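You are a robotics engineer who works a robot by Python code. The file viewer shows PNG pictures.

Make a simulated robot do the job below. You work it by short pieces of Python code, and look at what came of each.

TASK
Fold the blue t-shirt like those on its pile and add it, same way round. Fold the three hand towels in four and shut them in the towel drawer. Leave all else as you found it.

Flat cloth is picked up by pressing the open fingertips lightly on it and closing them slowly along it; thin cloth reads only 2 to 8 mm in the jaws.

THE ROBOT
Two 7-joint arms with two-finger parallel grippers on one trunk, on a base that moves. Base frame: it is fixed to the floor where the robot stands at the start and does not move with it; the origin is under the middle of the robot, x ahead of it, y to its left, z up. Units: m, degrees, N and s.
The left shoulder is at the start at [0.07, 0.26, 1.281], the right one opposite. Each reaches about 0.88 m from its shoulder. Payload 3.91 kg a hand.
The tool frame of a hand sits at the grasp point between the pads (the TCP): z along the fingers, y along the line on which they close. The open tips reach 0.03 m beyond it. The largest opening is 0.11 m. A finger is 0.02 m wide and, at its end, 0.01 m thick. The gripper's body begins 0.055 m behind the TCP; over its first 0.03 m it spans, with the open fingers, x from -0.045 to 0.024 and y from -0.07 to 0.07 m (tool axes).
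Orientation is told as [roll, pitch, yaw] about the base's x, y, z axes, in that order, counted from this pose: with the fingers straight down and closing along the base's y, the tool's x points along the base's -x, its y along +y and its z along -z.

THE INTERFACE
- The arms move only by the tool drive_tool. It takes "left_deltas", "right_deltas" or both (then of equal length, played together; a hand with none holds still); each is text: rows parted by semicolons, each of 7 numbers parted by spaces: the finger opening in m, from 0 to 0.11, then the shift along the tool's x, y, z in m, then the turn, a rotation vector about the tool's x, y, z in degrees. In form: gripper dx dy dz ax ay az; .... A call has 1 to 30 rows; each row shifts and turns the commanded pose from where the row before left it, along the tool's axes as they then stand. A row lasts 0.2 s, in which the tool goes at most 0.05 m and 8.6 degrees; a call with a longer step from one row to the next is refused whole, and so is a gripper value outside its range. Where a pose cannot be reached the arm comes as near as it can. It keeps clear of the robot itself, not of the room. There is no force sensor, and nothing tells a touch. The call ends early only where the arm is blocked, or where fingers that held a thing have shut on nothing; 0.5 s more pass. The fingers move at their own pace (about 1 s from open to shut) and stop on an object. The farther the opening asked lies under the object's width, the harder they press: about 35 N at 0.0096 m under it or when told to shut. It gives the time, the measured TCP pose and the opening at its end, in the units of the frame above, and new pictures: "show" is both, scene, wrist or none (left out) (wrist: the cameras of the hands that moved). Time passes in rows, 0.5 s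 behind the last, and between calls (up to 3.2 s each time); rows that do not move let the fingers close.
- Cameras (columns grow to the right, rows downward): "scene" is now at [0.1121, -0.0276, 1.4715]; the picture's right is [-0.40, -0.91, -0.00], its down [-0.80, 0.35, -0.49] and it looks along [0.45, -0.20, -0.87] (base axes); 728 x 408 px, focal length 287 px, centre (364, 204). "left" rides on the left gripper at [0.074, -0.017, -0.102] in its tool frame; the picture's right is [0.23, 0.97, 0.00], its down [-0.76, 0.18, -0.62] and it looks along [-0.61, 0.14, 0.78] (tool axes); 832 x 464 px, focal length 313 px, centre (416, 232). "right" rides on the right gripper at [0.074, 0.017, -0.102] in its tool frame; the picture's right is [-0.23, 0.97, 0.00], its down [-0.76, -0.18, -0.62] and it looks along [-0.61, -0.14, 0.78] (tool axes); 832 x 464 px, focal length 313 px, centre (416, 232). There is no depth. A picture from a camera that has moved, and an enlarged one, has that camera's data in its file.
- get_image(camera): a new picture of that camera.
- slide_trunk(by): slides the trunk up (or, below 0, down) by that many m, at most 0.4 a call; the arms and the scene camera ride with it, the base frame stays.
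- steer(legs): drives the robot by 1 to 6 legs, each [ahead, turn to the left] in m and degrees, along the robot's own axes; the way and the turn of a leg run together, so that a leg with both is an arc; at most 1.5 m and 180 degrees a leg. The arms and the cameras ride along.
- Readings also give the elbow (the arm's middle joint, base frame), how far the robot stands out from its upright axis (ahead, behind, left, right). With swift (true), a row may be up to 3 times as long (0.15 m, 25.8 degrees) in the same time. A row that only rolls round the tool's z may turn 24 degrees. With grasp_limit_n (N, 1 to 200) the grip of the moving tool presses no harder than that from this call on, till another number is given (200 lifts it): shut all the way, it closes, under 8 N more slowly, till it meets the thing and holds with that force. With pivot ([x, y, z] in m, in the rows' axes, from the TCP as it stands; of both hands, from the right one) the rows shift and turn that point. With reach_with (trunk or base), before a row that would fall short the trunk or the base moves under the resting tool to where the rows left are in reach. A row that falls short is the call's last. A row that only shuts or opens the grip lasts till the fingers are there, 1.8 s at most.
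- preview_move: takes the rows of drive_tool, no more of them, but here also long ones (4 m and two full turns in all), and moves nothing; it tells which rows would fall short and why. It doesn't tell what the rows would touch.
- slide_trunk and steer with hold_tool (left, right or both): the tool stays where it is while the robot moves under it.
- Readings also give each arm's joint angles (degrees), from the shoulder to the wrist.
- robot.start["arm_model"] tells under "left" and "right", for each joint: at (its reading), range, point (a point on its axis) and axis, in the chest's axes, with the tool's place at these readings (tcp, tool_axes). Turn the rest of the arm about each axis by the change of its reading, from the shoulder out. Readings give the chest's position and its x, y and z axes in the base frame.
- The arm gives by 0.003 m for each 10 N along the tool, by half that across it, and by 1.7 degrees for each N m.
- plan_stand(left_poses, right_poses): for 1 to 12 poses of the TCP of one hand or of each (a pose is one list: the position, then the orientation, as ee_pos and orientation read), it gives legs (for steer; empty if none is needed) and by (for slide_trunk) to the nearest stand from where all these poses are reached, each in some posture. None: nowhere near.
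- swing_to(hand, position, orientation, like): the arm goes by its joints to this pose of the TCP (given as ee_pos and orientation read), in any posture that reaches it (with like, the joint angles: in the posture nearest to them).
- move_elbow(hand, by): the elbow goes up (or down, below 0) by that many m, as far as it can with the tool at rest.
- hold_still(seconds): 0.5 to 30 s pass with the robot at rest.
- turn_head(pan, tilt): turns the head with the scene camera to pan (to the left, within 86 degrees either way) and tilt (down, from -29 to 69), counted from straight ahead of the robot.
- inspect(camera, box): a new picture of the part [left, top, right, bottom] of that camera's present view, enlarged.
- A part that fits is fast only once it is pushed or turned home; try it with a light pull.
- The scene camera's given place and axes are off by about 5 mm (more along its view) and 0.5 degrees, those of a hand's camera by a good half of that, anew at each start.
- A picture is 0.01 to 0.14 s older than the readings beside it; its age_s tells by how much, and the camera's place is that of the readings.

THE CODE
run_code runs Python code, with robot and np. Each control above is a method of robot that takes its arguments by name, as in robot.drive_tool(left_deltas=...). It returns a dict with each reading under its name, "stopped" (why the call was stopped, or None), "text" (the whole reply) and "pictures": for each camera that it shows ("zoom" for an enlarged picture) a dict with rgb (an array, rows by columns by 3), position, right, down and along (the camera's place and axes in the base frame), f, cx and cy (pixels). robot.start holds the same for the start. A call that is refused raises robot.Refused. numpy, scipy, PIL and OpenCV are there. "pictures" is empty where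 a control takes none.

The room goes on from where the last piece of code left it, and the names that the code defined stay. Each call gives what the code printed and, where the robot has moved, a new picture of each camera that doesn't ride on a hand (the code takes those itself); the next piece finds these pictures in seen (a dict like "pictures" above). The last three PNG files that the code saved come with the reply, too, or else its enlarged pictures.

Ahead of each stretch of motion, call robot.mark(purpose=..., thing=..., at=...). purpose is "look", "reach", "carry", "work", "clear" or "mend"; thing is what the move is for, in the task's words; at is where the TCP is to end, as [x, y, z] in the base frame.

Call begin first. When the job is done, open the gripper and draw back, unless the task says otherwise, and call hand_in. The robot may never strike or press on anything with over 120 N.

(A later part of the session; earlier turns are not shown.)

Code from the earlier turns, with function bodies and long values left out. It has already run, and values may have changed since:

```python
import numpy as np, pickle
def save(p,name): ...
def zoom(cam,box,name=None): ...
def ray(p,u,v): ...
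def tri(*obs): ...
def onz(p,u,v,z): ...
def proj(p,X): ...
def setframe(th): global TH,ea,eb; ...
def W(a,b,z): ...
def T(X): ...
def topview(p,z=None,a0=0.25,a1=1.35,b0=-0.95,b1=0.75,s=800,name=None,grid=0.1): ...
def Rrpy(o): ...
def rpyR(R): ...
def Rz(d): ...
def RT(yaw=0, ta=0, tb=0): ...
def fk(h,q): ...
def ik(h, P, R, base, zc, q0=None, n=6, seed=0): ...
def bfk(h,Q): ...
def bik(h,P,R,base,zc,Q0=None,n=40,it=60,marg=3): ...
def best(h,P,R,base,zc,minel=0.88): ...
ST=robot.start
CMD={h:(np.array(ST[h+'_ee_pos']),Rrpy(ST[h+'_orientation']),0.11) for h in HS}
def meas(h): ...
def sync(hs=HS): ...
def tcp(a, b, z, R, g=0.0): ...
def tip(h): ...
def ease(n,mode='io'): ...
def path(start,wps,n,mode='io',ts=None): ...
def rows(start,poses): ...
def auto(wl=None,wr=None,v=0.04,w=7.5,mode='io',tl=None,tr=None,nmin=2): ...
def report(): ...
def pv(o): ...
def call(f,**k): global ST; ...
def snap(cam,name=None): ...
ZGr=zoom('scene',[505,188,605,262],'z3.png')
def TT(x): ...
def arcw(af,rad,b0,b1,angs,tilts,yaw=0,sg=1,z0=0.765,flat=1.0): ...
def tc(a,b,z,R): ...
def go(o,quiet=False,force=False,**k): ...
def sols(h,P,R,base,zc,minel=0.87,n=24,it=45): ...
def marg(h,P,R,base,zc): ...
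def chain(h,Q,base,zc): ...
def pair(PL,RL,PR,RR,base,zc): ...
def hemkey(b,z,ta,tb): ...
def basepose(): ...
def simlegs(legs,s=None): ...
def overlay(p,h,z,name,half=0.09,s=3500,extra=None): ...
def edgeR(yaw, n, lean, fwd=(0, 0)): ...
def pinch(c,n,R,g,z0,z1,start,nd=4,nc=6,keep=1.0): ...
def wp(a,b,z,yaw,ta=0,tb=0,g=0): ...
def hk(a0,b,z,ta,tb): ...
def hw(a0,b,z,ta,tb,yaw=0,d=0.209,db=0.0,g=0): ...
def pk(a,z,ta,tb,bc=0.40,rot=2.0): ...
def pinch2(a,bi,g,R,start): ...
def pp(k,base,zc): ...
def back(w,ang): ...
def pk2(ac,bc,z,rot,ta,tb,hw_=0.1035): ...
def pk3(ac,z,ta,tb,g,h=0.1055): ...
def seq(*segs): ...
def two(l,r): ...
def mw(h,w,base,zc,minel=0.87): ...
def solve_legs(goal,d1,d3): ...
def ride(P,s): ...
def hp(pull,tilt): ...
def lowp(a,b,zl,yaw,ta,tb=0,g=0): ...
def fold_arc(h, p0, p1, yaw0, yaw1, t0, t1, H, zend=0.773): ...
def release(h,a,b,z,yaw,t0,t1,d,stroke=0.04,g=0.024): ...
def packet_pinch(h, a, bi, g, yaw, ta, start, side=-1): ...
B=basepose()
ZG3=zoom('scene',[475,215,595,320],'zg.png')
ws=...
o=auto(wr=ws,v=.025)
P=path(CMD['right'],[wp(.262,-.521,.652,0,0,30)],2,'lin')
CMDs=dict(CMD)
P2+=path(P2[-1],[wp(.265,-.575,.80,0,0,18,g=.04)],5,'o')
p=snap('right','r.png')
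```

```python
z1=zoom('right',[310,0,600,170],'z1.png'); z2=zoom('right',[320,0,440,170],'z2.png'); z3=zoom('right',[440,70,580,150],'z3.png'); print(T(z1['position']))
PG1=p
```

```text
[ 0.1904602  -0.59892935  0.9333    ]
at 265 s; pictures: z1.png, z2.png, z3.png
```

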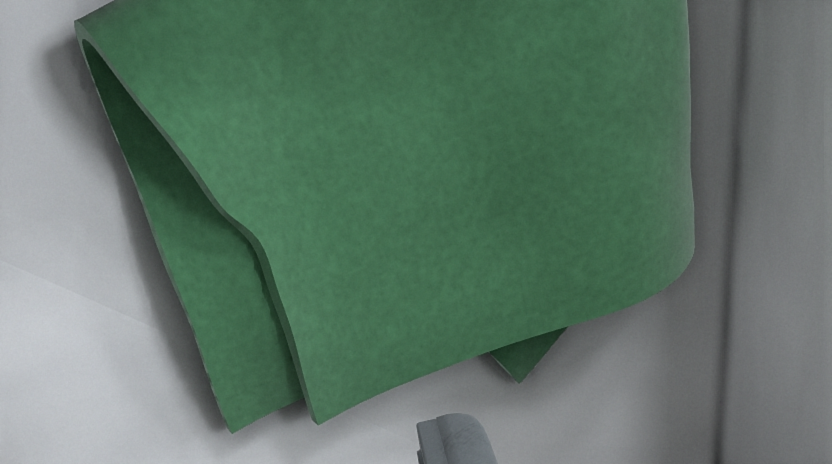

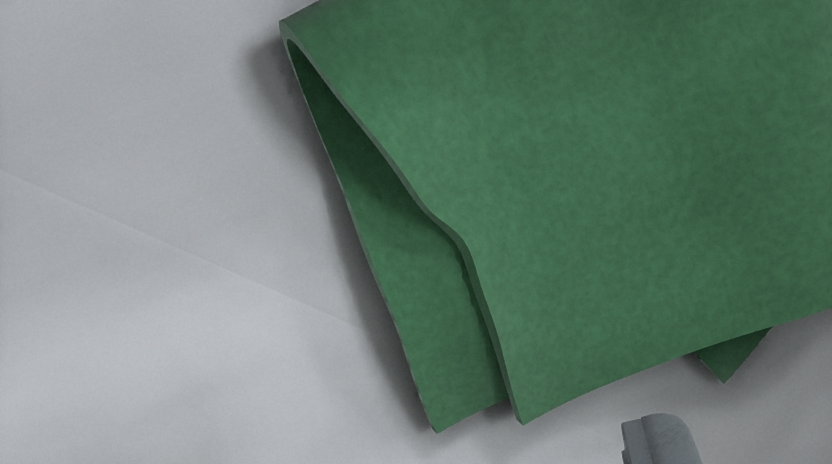

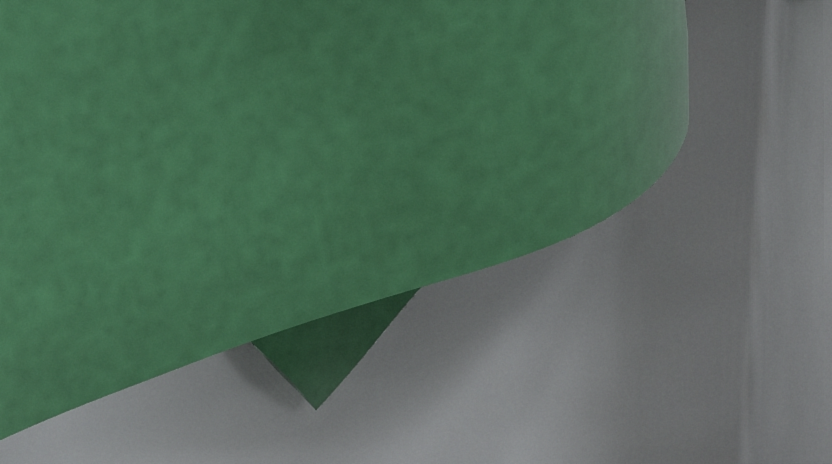

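```python
def fakecam(h,w):
    P,R=w[0],w[1]; sg=1 if h=='right' else -1
    c=dict(PG1); Pm,Rm=meas('right')
    for k in ('right','down','along'): c[k]=R@(Rm.T@np.array(PG1[k]))
    c['position']=P+R@(Rm.T@(np.array(PG1['position'])-Pm)); return c
c2=fakecam('right',wp(.2601,-.5177,.6699,0,0,32)); print(T(c2['position']))
def bz(c,uv):
    o,d=ray(c,*uv); o=T(o); d=T(d); return o[1],o[2],d[1]/-d[2]
def isect(l1,l2):
    z=(l1[0]+l1[2]*l1[1]-l2[0]-l2[2]*l2[1])/(l1[2]-l2[2]); return round(l1[0]+l1[2]*(l1[1]-z),4),round(z,4)
print('wall top outer',isect(bz(c2,(718,130)),bz(PG1,(648,100))))
print('wall top inner',isect(bz(c2,(708,130)),bz(PG1,(640,100))))
print('floor junction',isect(bz(c2,(566,230)),bz(PG1,(570,100))), [T(onz(PG1,570,100,z)).round(4) for z in (.632,.636)])
print('fold end',[T(onz(PG1,556,60,z)).round(4) for z in (.644,.65)])
print('right junction',[T(onz(PG1,200,190,z)).round(4) for z in (.632,)])
```

```text
[ 0.18546311 -0.5735086   0.79064231]
wall top outer (np.float64(-0.3492), np.float64(0.7216))
wall top inner (np.float64(-0.3547), np.float64(0.7189))
floor junction (np.float64(-0.356), np.float64(0.6352)) [array([ 0.3262, -0.3533,  0.632 ]), array([ 0.3244, -0.3566,  0.636 ])]
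fold end [array([ 0.2769, -0.3817,  0.644 ]), array([ 0.2751, -0.3862,  0.65  ])]
right junction [array([ 0.2857, -0.7367,  0.632 ])]
at 265 s; pictures: none, as the robot has not moved
```

```python
robot.mark(purpose='mend',thing='green hand towel',at=W(.242,-.455,.642).tolist())
o=auto(wr=[wp(.25,-.46,.76,0,-2,16,g=.015),wp(.242,-.378,.70,0,-3,14,g=0),wp(.242,-.371,.672,0,-3,13,g=0)],v=.035)
go(o)
p=snap('right','r.png')
```

```text
left tip [0.7801 0.0014 0.8677] g 0.0384 err mm [0.  1.3 0.2] ang 0.2 q [12, -9, -1, 106, -30, -104, -134] el [0.46 0.11 0.96]
right tip [ 0.24   -0.3706  0.6736] g 0.0 err mm [-1.9  0.3  2.1] ang 0.5 q [15, 59, -110, 111, -2, -37, 91] el [ 0.26 -0.64  1.11]
t 267.2 base [ 0.247 -0.058] -10.5 chest z 1.3232 stopped None
at 267 s; pictures: scene, r.png
```

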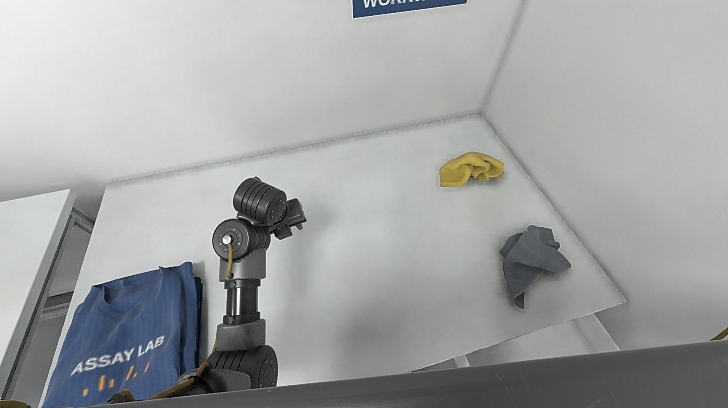

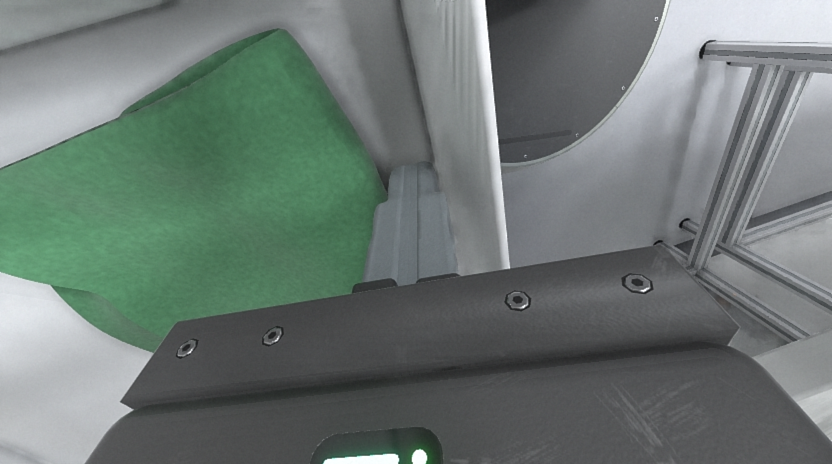

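```python
im=topview(p,z=0.65,a0=0.1,a1=0.4,b0=-0.65,b1=-0.3,s=2400,name='tv.png',grid=0.02); PG2=p
z1=zoom('right',[80,0,420,190],'z1.png'); print(T(p['position']))
```

```text
[ 0.17305811 -0.38493685  0.8105    ]
at 267 s; pictures: tv.png, z1.png
```

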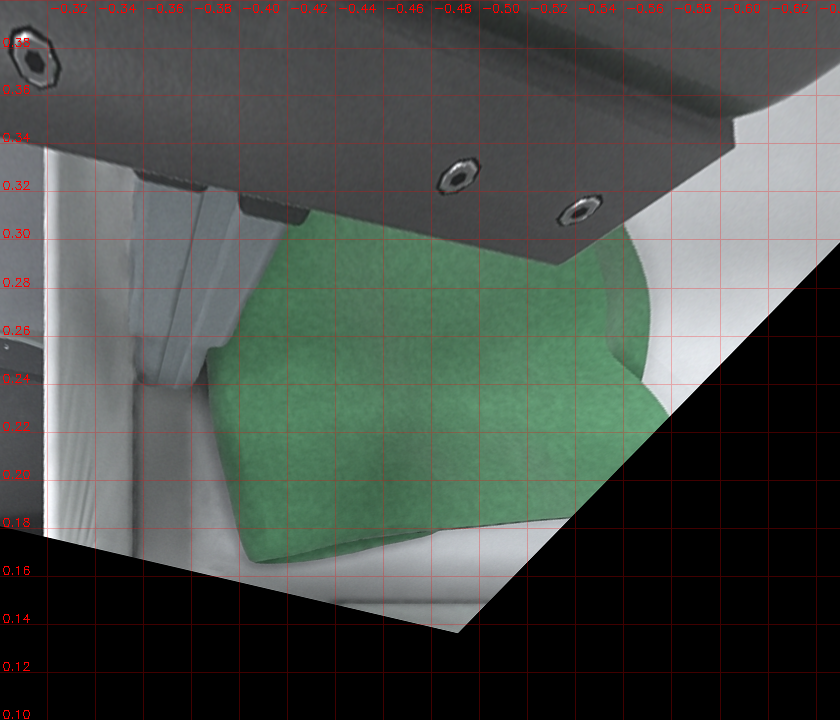

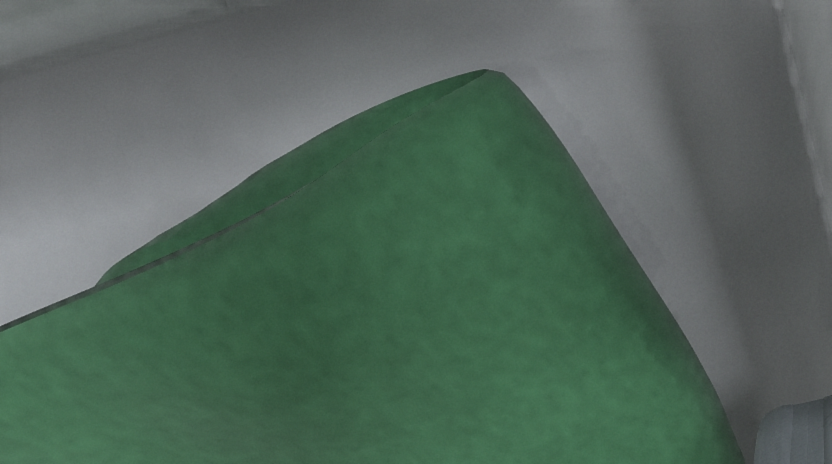

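```python
o=auto(wr=[wp(.242,-.372,.645,0,-3,13),wp(.242,-.385,.641,0,-3,10),wp(.242,-.455,.641,0,-3,0)],v=.02,tr=[0,.33,.5,1])
print(len(o['right'])); go(o)
p=snap('right','r.png')
im=topview(p,z=0.65,a0=0.1,a1=0.4,b0=-0.70,b1=-0.35,s=2400,name='tv.png',grid=0.02)
```

```text
8
left tip [0.7803 0.0012 0.8676] g 0.0384 err mm [0.3 1.1 0.1] ang 0.2 q [12, -9, -2, 106, -30, -104, -134] el [0.46 0.11 0.96]
right tip [ 0.2409 -0.4553  0.6422] g 0.0 err mm [-0.9 -0.3  1.7] ang 0.5 q [16, 59, -111, 103, -2, -43, 92] el [ 0.26 -0.64  1.11]
t 269.2 base [ 0.247 -0.058] -10.5 chest z 1.3245 stopped None
at 269 s; pictures: scene, r.png, tv.png
```

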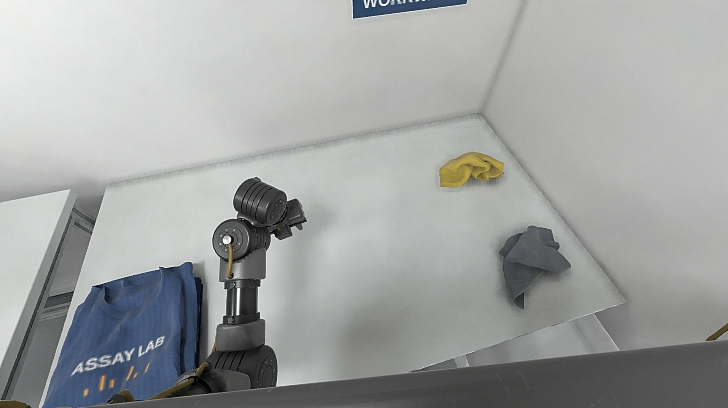

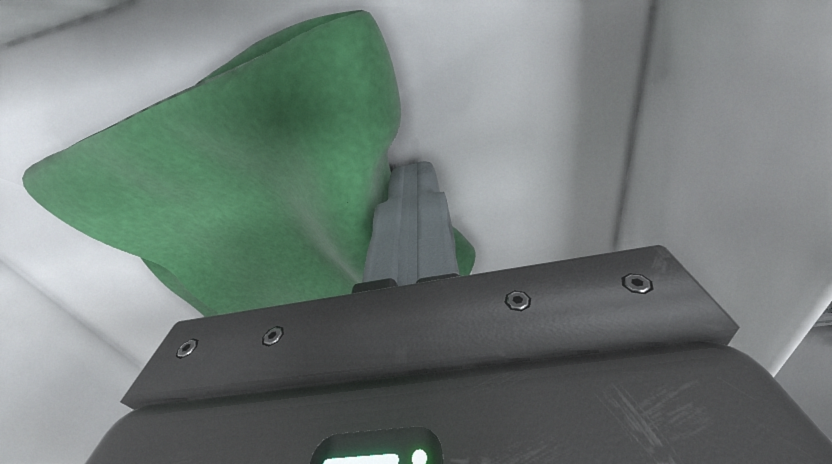

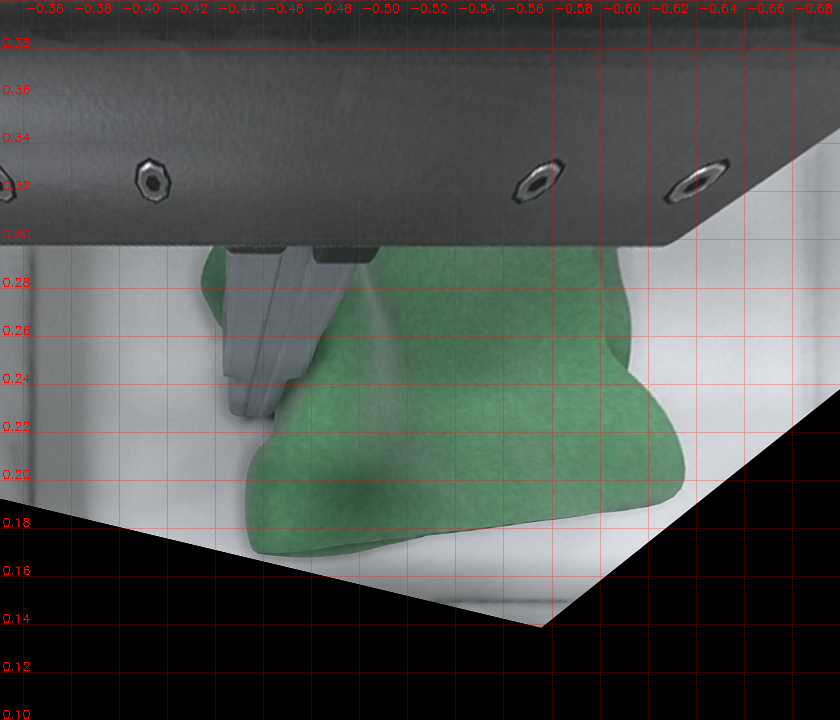

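```python
def kk(gg,lean,z,bi=-.497,a=.242,bb=None): return wp(a,(bi+gg/2) if bb is None else bb,z,0,-2,-lean,gg)
o=auto(wr=[wp(.242,-.447,.66,0,-3,-2,0.0),wp(.242,-.452,.685,0,-2,-7,0.02),kk(.058,12,.682)],v=.02)
o['right']+= [o['right'][-1]]
print(len(o['right'])); go(o)
p=snap('right','r.png')
overlay(p,'right',0.65,'tv.png',half=0.1)
```

```text
6
left tip [0.7801 0.0013 0.8676] g 0.0384 err mm [0.1 1.2 0.1] ang 0.2 q [12, -9, -2, 106, -30, -104, -134] el [0.46 0.11 0.96]
right tip [ 0.2405 -0.4677  0.6836] g 0.0578 err mm [-1.3  0.3  2. ] ang 0.4 q [15, 60, -110, 113, 2, -64, 89] el [ 0.26 -0.64  1.12]
t 270.8 base [ 0.247 -0.058] -10.5 chest z 1.3245 stopped None
at 271 s; pictures: scene, r.png, tv.png
```

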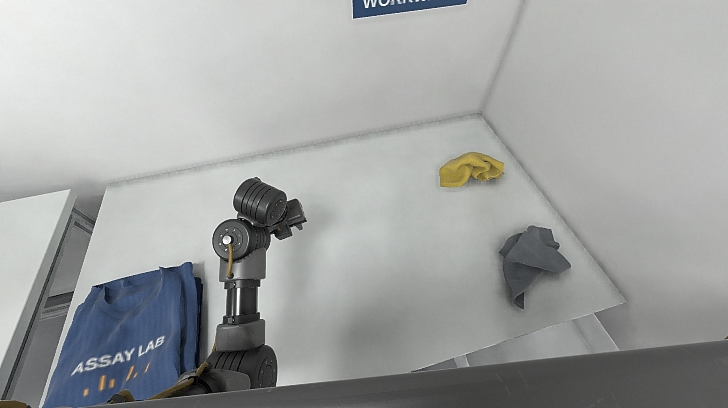

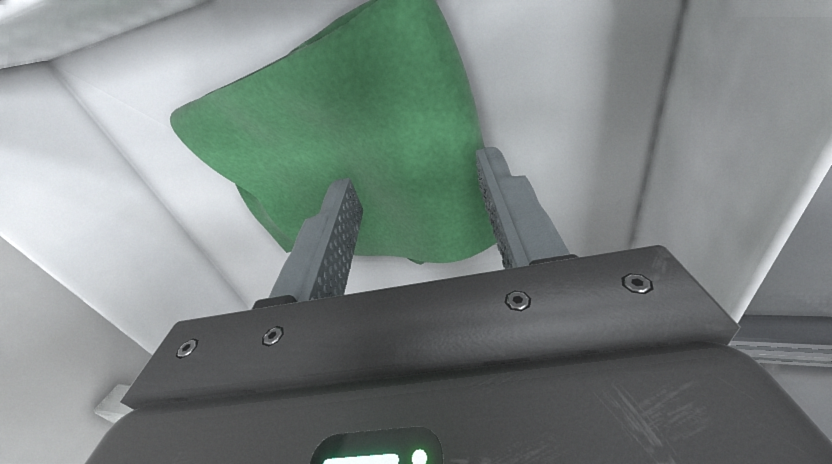

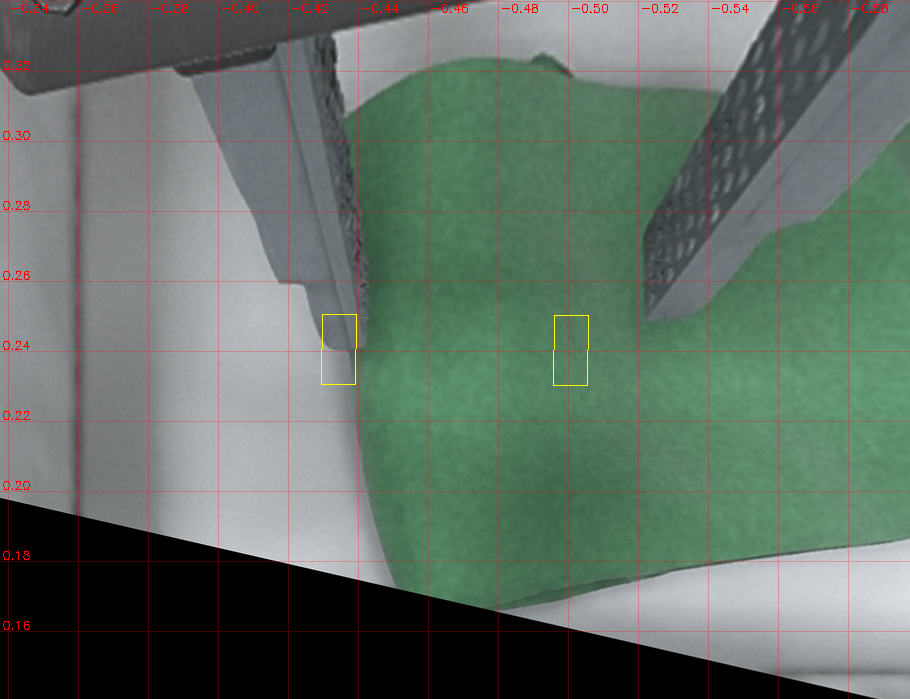

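```python
def kc(bc,z,lean,g): return wp(.243,bc,z,0,-1,-lean,g)
P=path(CMD['right'],[kc(-.452,.668,9,.052),kc(-.452,.6405,8,.05)],5,'io')
P+=path(P[-1],[kc(-.464,.640,14,.036)],3,'lin'); P+=path(P[-1],[kc(-.477,.6395,20,.02)],3,'lin'); P+=path(P[-1],[kc(-.482,.6395,21,0)],2,'lin'); P+=[P[-1]]
go({'right':P})
p=snap('right','r.png')
```

```text
left tip [0.78   0.0017 0.8675] g 0.0384 err mm [0.  1.6 0. ] ang 0.2 q [12, -9, -1, 106, -30, -104, -134] el [0.46 0.11 0.96]
right tip [ 0.2415 -0.4802  0.643 ] g 0.0084 err mm [-1.3  1.7  3.7] ang 0.4 q [13, 53, -110, 103, 5, -70, 89] el [ 0.26 -0.62  1.08]
t 273.7 base [ 0.247 -0.058] -10.5 chest z 1.3234 stopped None
at 274 s; pictures: scene, r.png
```

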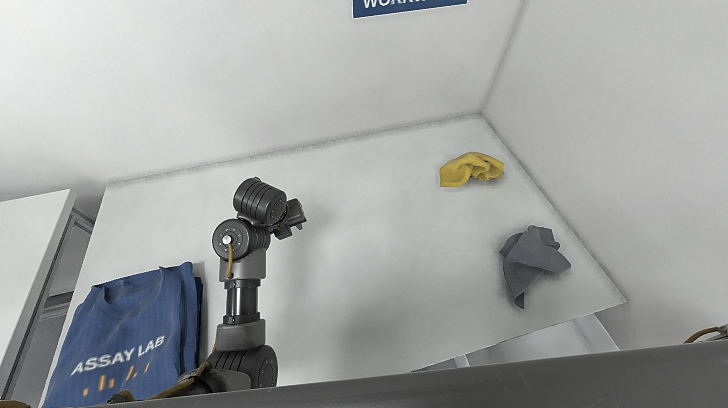

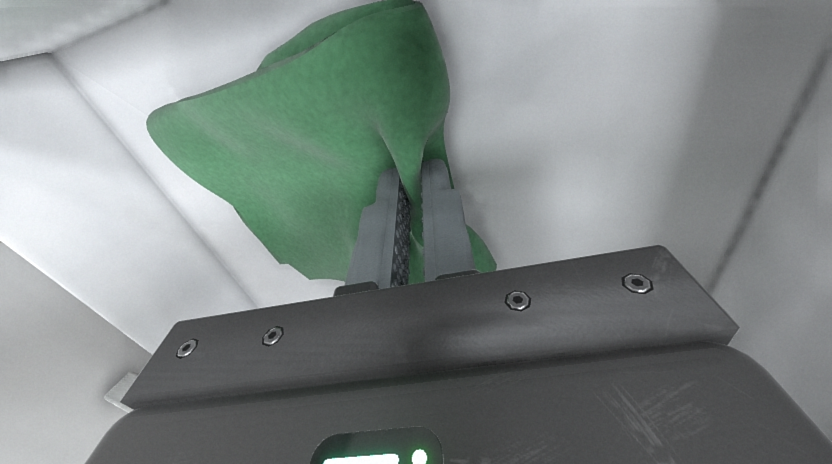

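```python
robot.mark(purpose='mend',thing='green hand towel',at=W(.255,-.66,.83).tolist())
o=auto(wr=[wp(.246,-.495,.69,0,0,-16),wp(.252,-.54,.77,0,0,-6),wp(.258,-.60,.825,0,0,0),wp(.258,-.66,.835,0,0,0)],v=.025)
print(len(o['right'])); go(o)
p=snap('right','r.png')
```

```text
17
left tip [0.7802 0.0012 0.8675] g 0.0384 err mm [0.2 1.1 0. ] ang 0.2 q [12, -9, -2, 106, -30, -104, -134] el [0.46 0.11 0.96]
right tip [ 0.2568 -0.6604  0.837 ] g 0.008 err mm [-1.1 -0.4  2. ] ang 0.2 q [36, 100, -107, 115, -20, -15, 82] el [ 0.17 -0.69  1.35]
t 277.6 base [ 0.247 -0.058] -10.5 chest z 1.3251 stopped None
at 278 s; pictures: scene, r.png
```

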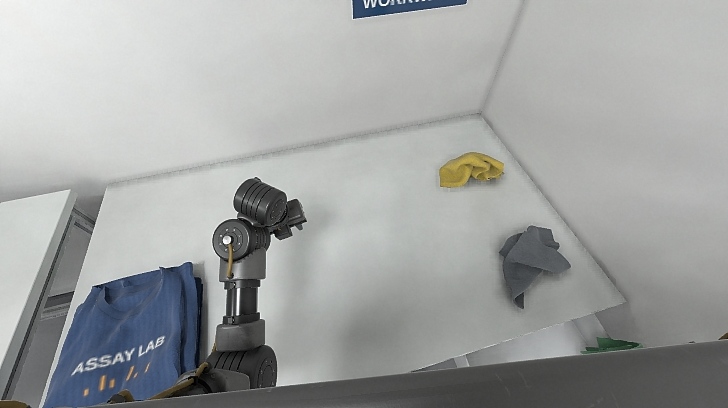

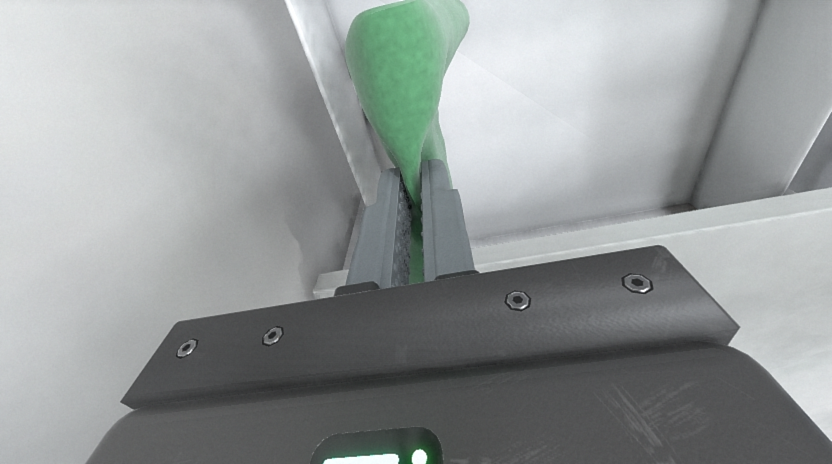

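```python
z1=zoom('scene',[560,310,670,372],'z1.png'); z2=zoom('right',[300,0,520,200],'z2.png'); q=snap('left','l.png')
for uv in [(585,349),(640,346),(598,337)]:
    print([T(onz(seen['scene'],*uv,z)).round(3) for z in (.68,.76,.84)])
```

```text
[array([ 0.33 , -0.684,  0.68 ]), array([ 0.333, -0.627,  0.76 ]), array([ 0.337, -0.571,  0.84 ])]
[array([ 0.297, -0.83 ,  0.68 ]), array([ 0.304, -0.76 ,  0.76 ]), array([ 0.311, -0.689,  0.84 ])]
[array([ 0.345, -0.738,  0.68 ]), array([ 0.347, -0.676,  0.76 ]), array([ 0.35 , -0.615,  0.84 ])]
at 279 s; pictures: z1.png, z2.png, l.png
```

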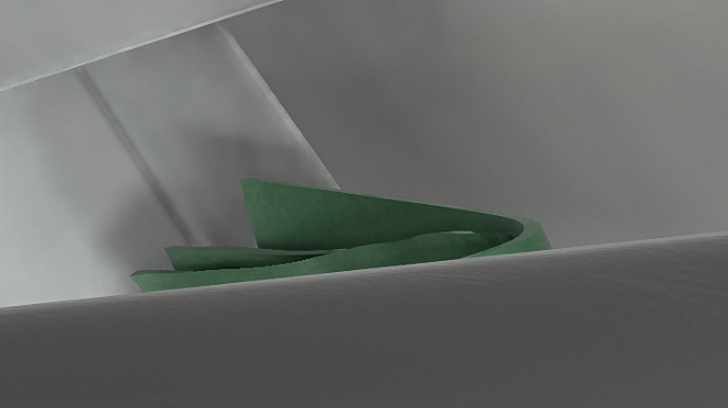

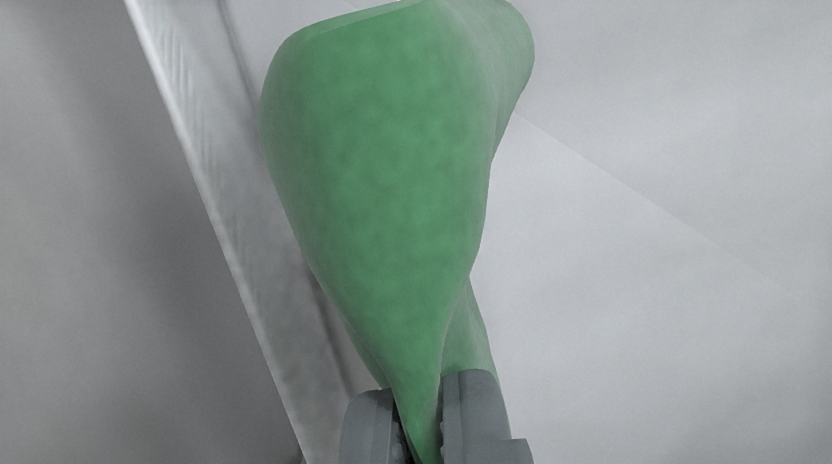

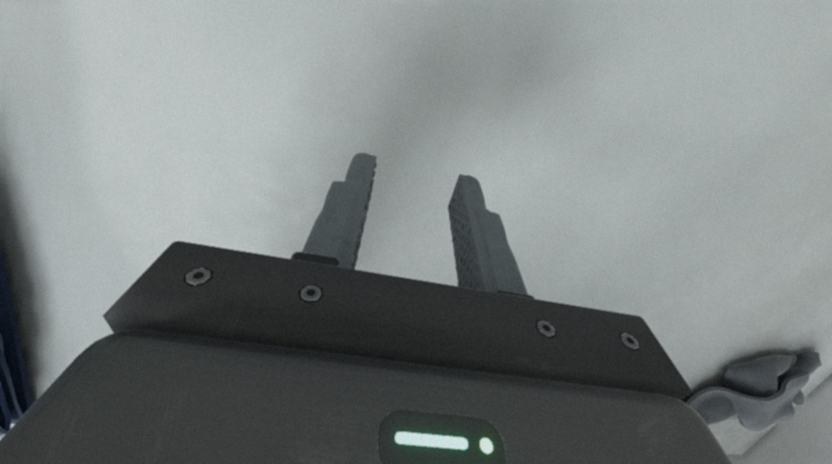

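```python
for uv in [(132,275),(168,248),(243,181)]:
    o_,d_=ray(z1,*uv); o_=T(o_); d_=T(d_); print(uv,[(b,(o_+d_*(b-o_[1])/d_[1]).round(3)) for b in (-.64,-.66,-.68)])
o_,d_=ray(z2,497,370); o_=T(o_); d_=T(d_); print((o_+d_*(.33-o_[0])/d_[0]).round(3))
robot.mark(purpose='carry',thing='green hand towel',at=W(.258,-.565,.655).tolist())
ws=[wp(.258,-.695,.818,0,0,0),wp(.258,-.708,.792,0,0,-3),wp(.258,-.695,.768,0,0,-7),wp(.258,-.662,.743,0,0,-13),wp(.258,-.622,.712,0,0,-19),wp(.258,-.585,.68,0,0,-23),wp(.258,-.568,.662,0,0,-25)]
o=auto(wr=ws,v=.02); print(len(o['right'])); go(o)
p=snap('right','r.png')
im=topview(p,z=0.65,a0=0.1,a1=0.4,b0=-0.78,b1=-0.43,s=2400,name='tv.png',grid=0.02)
```

```text
(132, 275) [(-0.64, array([ 0.33 , -0.64 ,  0.718])), (-0.66, array([ 0.328, -0.66 ,  0.689])), (-0.68, array([ 0.327, -0.68 ,  0.66 ]))]
(168, 248) [(-0.64, array([ 0.335, -0.64 ,  0.746])), (-0.66, array([ 0.334, -0.66 ,  0.717])), (-0.68, array([ 0.333, -0.68 ,  0.689]))]
(243, 181) [(-0.64, array([ 0.349, -0.64 ,  0.802])), (-0.66, array([ 0.348, -0.66 ,  0.776])), (-0.68, array([ 0.347, -0.68 ,  0.75 ]))]
[ 0.33  -0.647  0.664]
19
left tip [0.7801 0.0013 0.8676] g 0.0384 err mm [0.1 1.2 0.1] ang 0.2 q [12, -9, -1, 106, -30, -104, -134] el [0.46 0.11 0.96]
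right tip [ 0.2564 -0.568   0.6636] g 0.0076 err mm [-1.5 -0.1  1.6] ang 0.3 q [20, 60, -115, 102, 3, -64, 90] el [ 0.27 -0.65  1.12]
t 283.6 base [ 0.247 -0.058] -10.5 chest z 1.3241 stopped None
at 284 s; pictures: scene, r.png, tv.png
```

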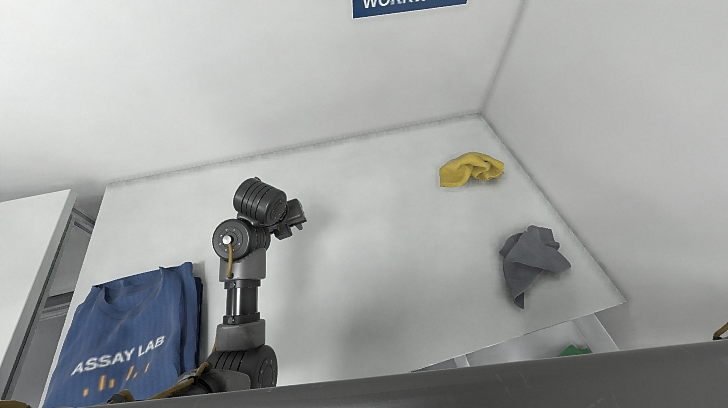

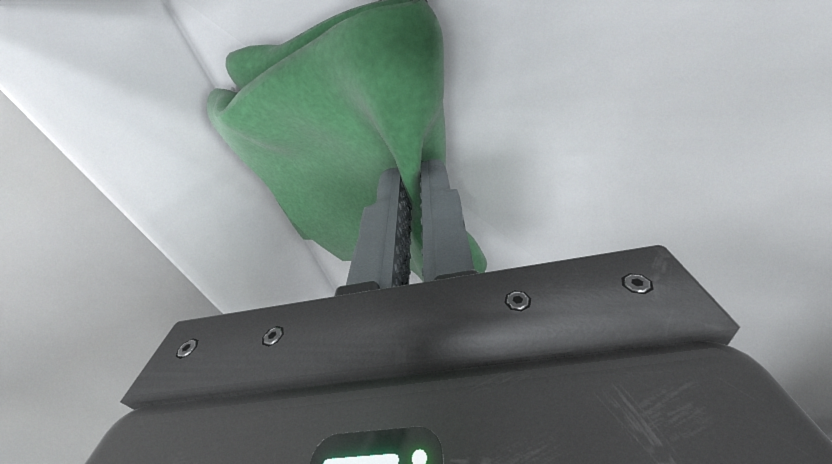

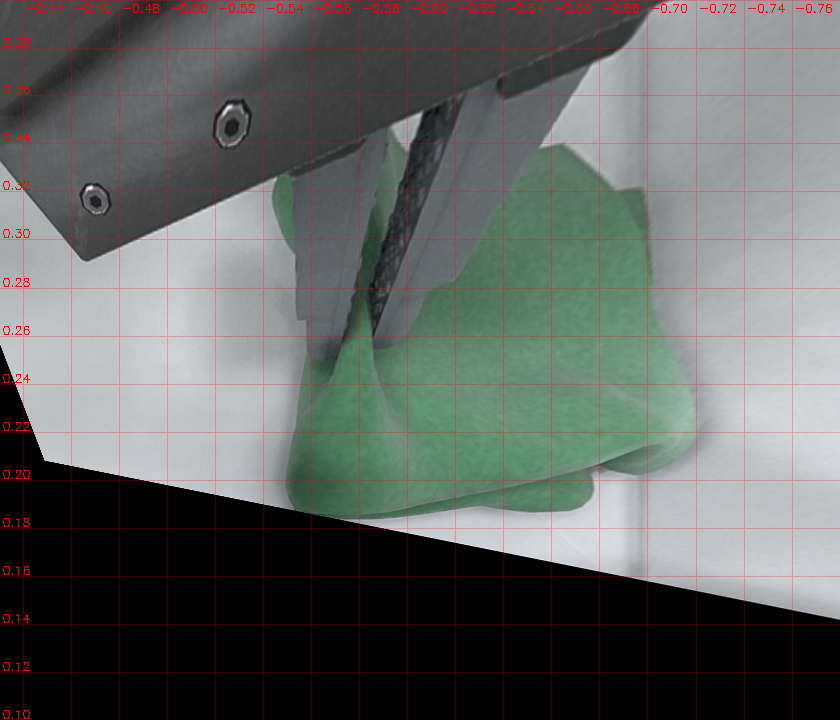

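```python
z1=zoom('right',[180,0,400,150],'z1.png'); z2=zoom('right',[220,150,420,290],'z2.png'); z3=zoom('scene',[530,320,620,370],'z3.png'); print(T(p['position'])); PG3=p
```

```text
[ 0.18226255 -0.49685972  0.7763    ]
at 284 s; pictures: z1.png, z2.png, z3.png
```

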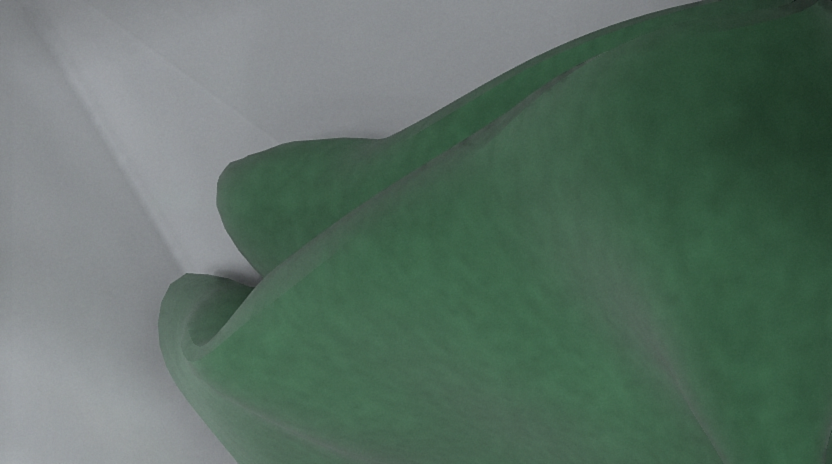

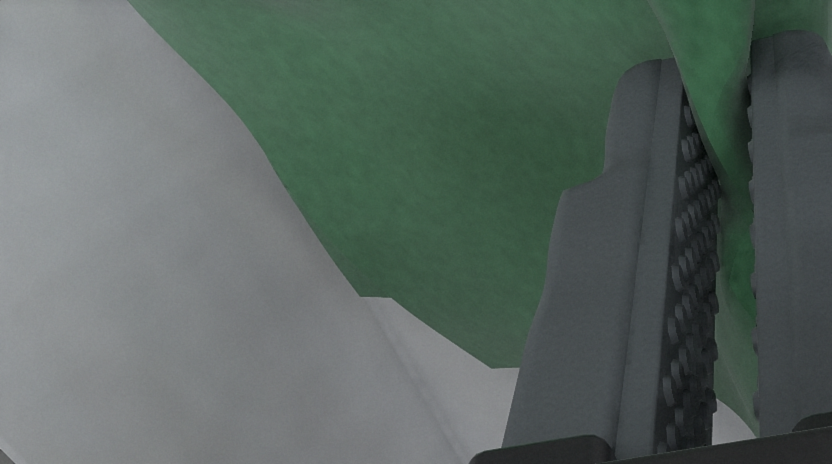

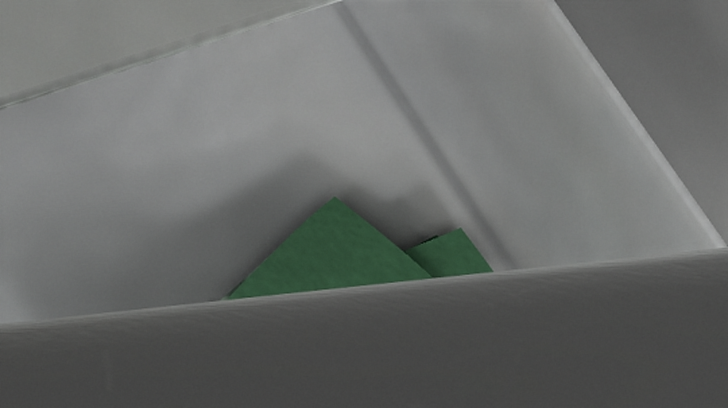

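```python
P=path(CMD['right'],[wp(.256,-.552,.654,0,0,-24)],3,'io')
go({'right':P},quiet=True)
robot.mark(purpose='clear',thing='green hand towel',at=W(.26,-.55,.80).tolist())
P=path(CMD['right'],[wp(.256,-.546,.656,0,0,-22,.034)],3,'lin')
P+=path(P[-1],[wp(.256,-.535,.69,0,0,-18,.04),wp(.25,-.53,.79,0,0,0,.04)],7,'io')
go({'right':P})
p=snap('right','r.png'); PG4=p
im=topview(p,z=0.65,a0=0.1,a1=0.4,b0=-0.78,b1=-0.43,s=2400,name='tv.png',grid=0.02)
```

```text
left tip [0.7801 0.0013 0.8676] g 0.0384 err mm [0.1 1.2 0.1] ang 0.2 q [12, -9, -1, 106, -30, -104, -134] el [0.46 0.11 0.96]
right tip [ 0.2485 -0.5305  0.7922] g 0.0391 err mm [-1.3 -0.3  2.3] ang 0.4 q [29, 86, -116, 126, -4, -40, 84] el [ 0.22 -0.7   1.27]
t 287.1 base [ 0.247 -0.058] -10.5 chest z 1.3236 stopped None
at 287 s; pictures: scene, r.png, tv.png
```

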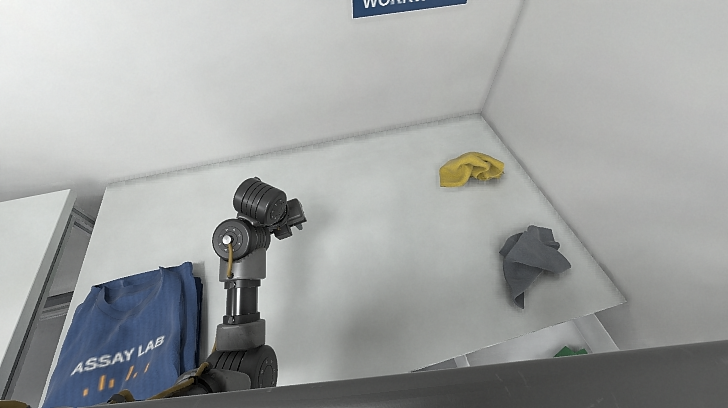

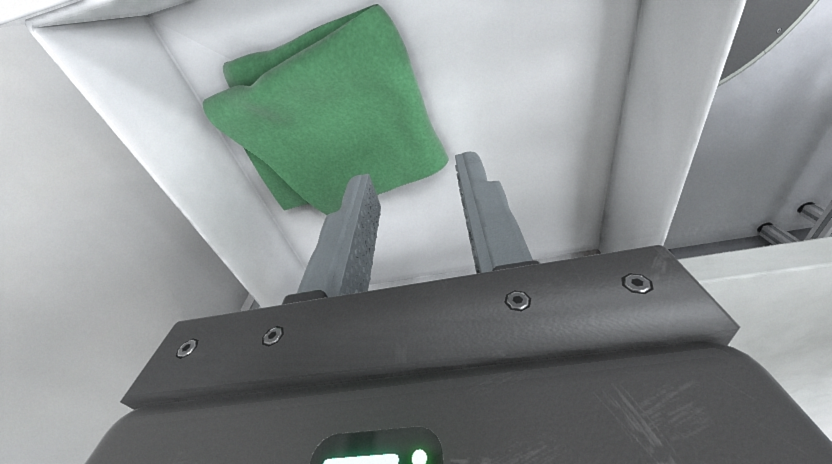

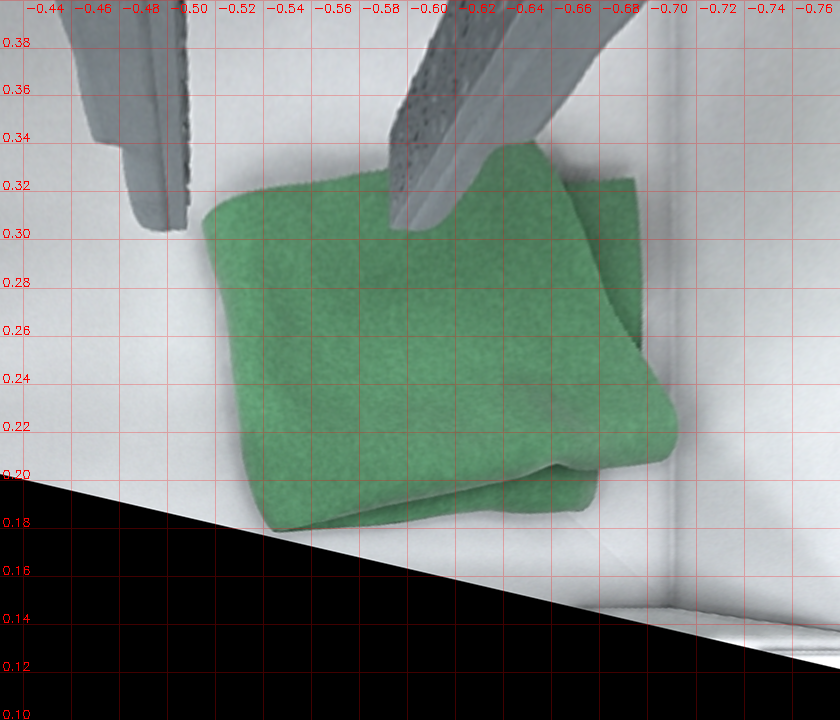

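```python
z1=zoom('right',[190,0,460,220],'z1.png'); z2=zoom('right',[220,130,360,225],'z2.png'); z3=zoom('scene',[530,320,620,370],'z3.png')
```

```text
at 287 s; pictures: z1.png, z2.png, z3.png
```

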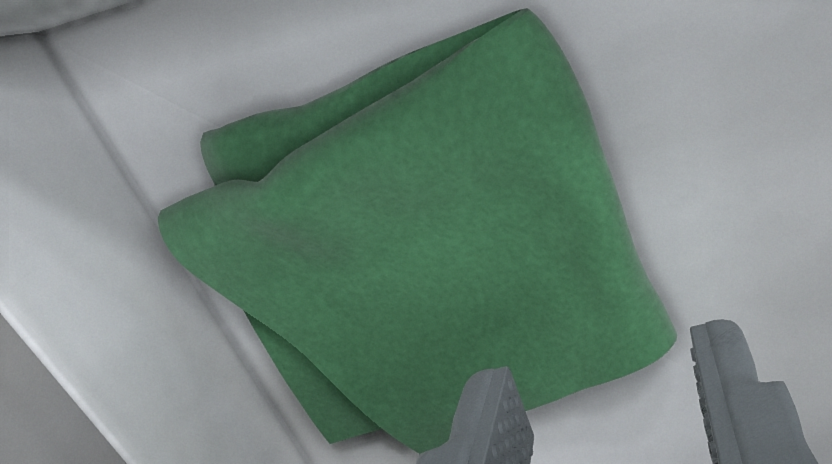

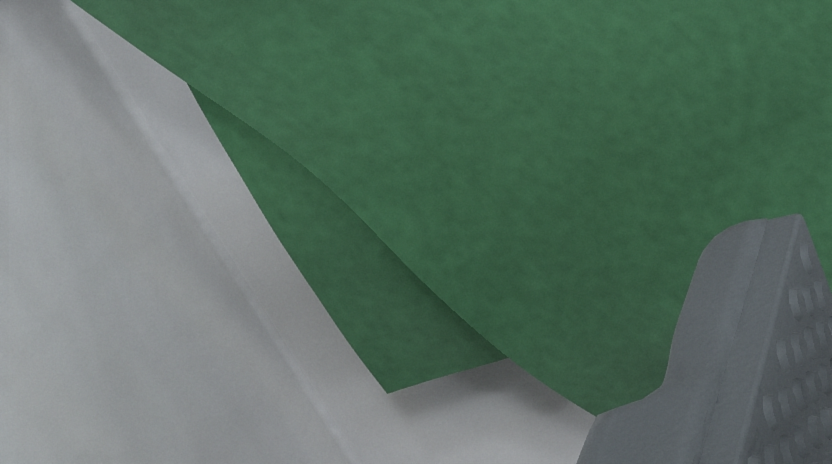

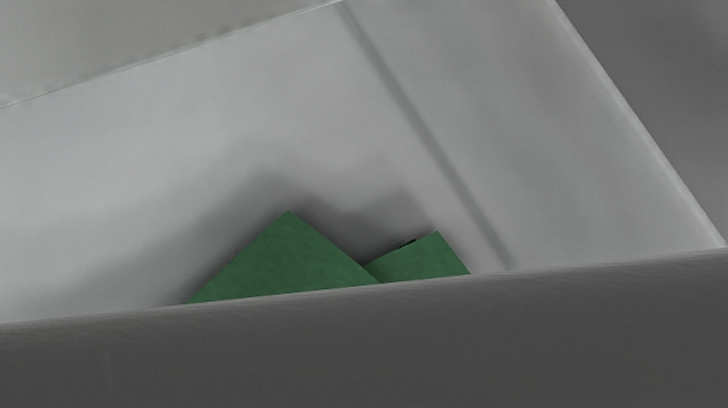

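```python
z1=zoom('scene',[490,262,560,312],'z1.png'); z2=zoom('scene',[492,220,572,275],'z2.png'); save(ZGr,'z3.png'); print(T(ZGr['position']),T(z1['position']))
```

```text
[ 0.12072766 -0.03048152  1.4824    ] [ 0.36798642 -0.08805046  1.5207    ]
at 287 s; pictures: z1.png, z2.png, z3.png
```

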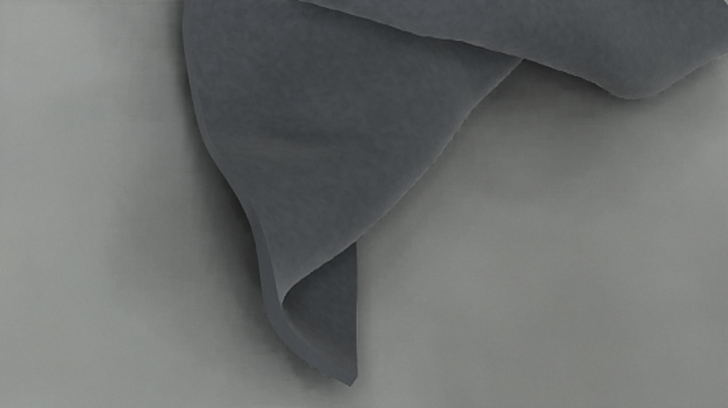

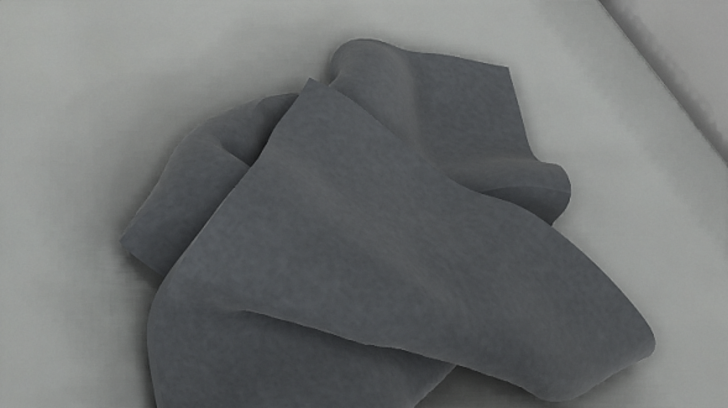

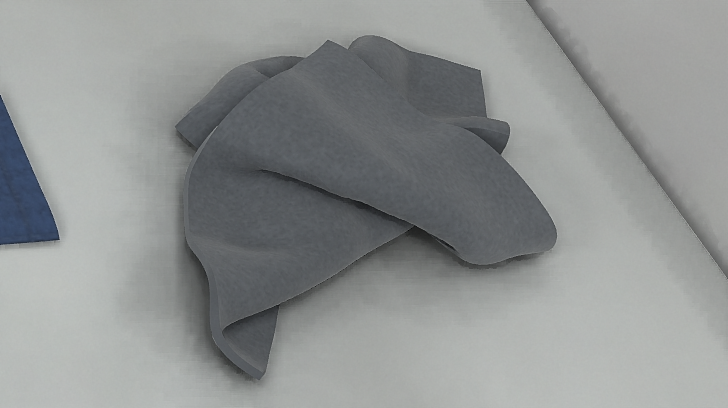

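```python
print('A',TT(tri((z2,311,78),(ZGr,329,40))))
print('B',TT(tri((z1,351,385),(ZGr,260,379))), T(onz(z1,351,385,.762)).round(3))
print('B loop',TT(tri((z1,270,315),(ZGr,215,338))))
print('B edge2',T(onz(z1,357,245,.763)).round(3))
print('C',TT(tri((z2,121,240),(ZGr,175,127))))
print('D',TT(tri((z2,509,68),(ZGr,480,70))))
im=topview(ZG3,z=0.78,a0=0.42,a1=0.72,b0=-0.78,b1=-0.46,s=2600,name='tv.png',grid=0.02)
zc=ST['chest position'][2]
for dz in (0,-.1,-.2,-.3):
    print(dz,[(yaw,ta,tb,mw('left',wp(.465,-.54,.765,yaw,ta,tb),B,zc+dz,0.85)) for yaw,ta,tb in [(180,0,-20),(180,0,-40),(270,0,-30),(270,0,-50),(90,0,-50),(225,10,-40)]])
```

```text
A (array([ 0.6396, -0.6377,  0.8058]), [0.0003, 0.0003])
B (array([ 0.4512, -0.5242,  0.7807]), [0.0003, 0.0003]) [ 0.453 -0.536  0.762]
B loop (array([ 0.4772, -0.5144,  0.7765]), [0.0001, 0.0001])
B edge2 [ 0.492 -0.562  0.763]
C (array([ 0.6073, -0.549 ,  0.7769]), [0.0006, 0.0006])
D (array([ 0.6336, -0.7391,  0.7769]), [0.0003, 0.0003])
0 [(180, 0, -20, -1), (180, 0, -40, -1), (270, 0, -30, -1), (270, 0, -50, -1), (90, 0, -50, -1), (225, 10, -40, -1)]
-0.1 [(180, 0, -20, -1), (180, 0, -40, -1), (270, 0, -30, -1), (270, 0, -50, -1), (90, 0, -50, -1), (225, 10, -40, -1)]
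-0.2 [(180, 0, -20, -1), (180, 0, -40, -1), (270, 0, -30, -1), (270, 0, -50, -1), (90, 0, -50, -1), (225, 10, -40, -1)]
-0.3 [(180, 0, -20, -1), (180, 0, -40, -1), (270, 0, -30, -1), (270, 0, -50, -1), (90, 0, -50, -1), (225, 10, -40, -1)]
at 287 s; pictures: tv.png
```

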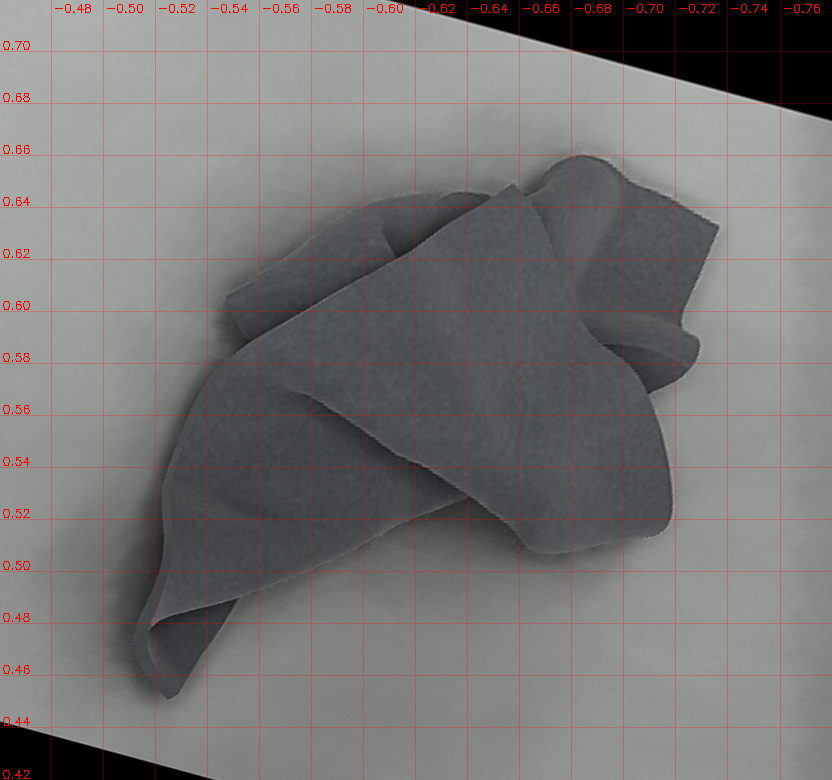

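```python
def RN(yaw,lx,ly):
    # lean about the hand's own axes: lx = tips toward tool +x, ly = tips toward tool +y ; returns (yaw,ta,tb)
    c,s=np.cos(np.radians(yaw)),np.sin(np.radians(yaw)); x=np.array([-c,-s]); y=np.array([-s,c]); v=lx*x+ly*y
    return yaw,v[0],v[1]
def body(w,h='right'):
    P,R=w[0],w[1]; sg=1 if h=='right' else -1
    pts=[[x,y,z] for x in(-.045,.024) for y in(-.072,.072) for z in(-.055,-.11)]+[[.074+dx,sg*.017+dy,-.102+dz] for dx in(-.025,.025) for dy in(-.025,.025) for dz in(-.025,.02)]
    Q=np.array([T(P+R@np.array(q)) for q in pts]); return Q.min(0).round(3),Q.max(0).round(3)
print(T(onz(z2,509,68,.765)).round(4),T(onz(z2,420,52,.767)).round(4),T(onz(z2,533,155,.767)).round(4))
for lx in (15,20,25,30):
    w=wp(.632,-.732,.765,*RN(63,lx,4.5)); print(lx,np.round(RN(63,lx,4.5),1),mw('right',w,B,zc),body(w))
o=auto(wr=[wp(.29,-.55,.85,10,0,0,.04),wp(.45,-.64,.875,40,-3,-10,.038),wp(.61,-.70,.85,*RN(63,22,4.5),.036)],v=.04)
print(len(o['right'])); pv(o)
print([body(w)[0][1] for w in o['right']])
```

```text
[ 0.6379 -0.7501  0.765 ] [ 0.6533 -0.7179  0.767 ] [ 0.6004 -0.7328  0.767 ]
15 [ 63.  -10.8 -11.3] 34 (array([ 0.573, -0.8  ,  0.83 ]), array([ 0.741, -0.632,  0.945]))
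20 [ 63.  -13.1 -15.8] 34 (array([ 0.578, -0.789,  0.824]), array([ 0.745, -0.623,  0.949]))
25 [ 63.  -15.4 -20.2] 33 (array([ 0.581, -0.778,  0.817]), array([ 0.75 , -0.614,  0.952]))
30 [ 63.  -17.6 -24.7] 33 (array([ 0.585, -0.767,  0.81 ]), array([ 0.753, -0.605,  0.953]))
16
every row is in reach
[np.float64(-0.606), np.float64(-0.611), np.float64(-0.618), np.float64(-0.627), np.float64(-0.638), np.float64(-0.652), np.float64(-0.666), np.float64(-0.681), np.float64(-0.693), np.float64(-0.704), np.float64(-0.719), np.float64(-0.73), np.float64(-0.738), np.float64(-0.745), np.float64(-0.75), np.float64(-0.753)]
at 287 s; pictures: scene
```

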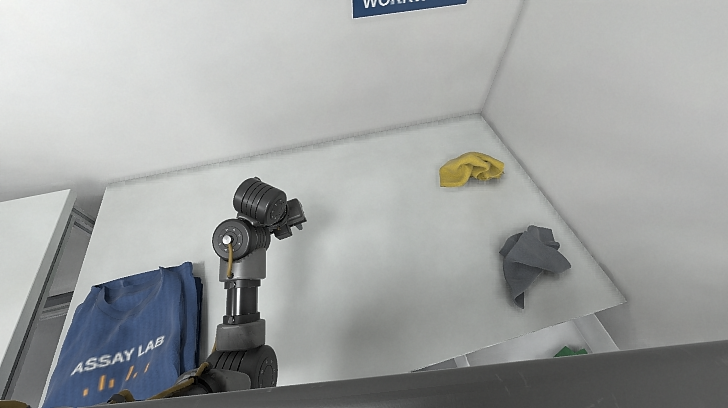

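```python
robot.mark(purpose='reach',thing='grey hand towel',at=W(.635,-.72,.79).tolist())
o=auto(wr=[wp(.29,-.55,.85,10,0,0,.04),wp(.45,-.63,.875,40,-3,-10,.038),wp(.60,-.70,.86,*RN(62,23,4.5),.036),wp(.635,-.718,.825,*RN(63,25,4.5),.036)],v=.04)
print(len(o['right'])); go(o)
p=snap('right','r.png'); overlay(p,'right',0.765,'tv.png',half=0.09)
```

```text
17
left tip [0.7805 0.0014 0.8673] g 0.0384 err mm [ 0.5  1.3 -0.2] ang 0.2 q [12, -9, -1, 106, -30, -104, -134] el [0.46 0.11 0.96]
right tip [ 0.6338 -0.7191  0.8209] g 0.0361 err mm [-0.9 -1.3  0.1] ang 0.7 q [75, 39, -118, 51, -71, -5, 35] el [ 0.52 -0.59  1.23]
t 290.9 base [ 0.247 -0.058] -10.5 chest z 1.3237 stopped None
at 291 s; pictures: scene, r.png, tv.png
```

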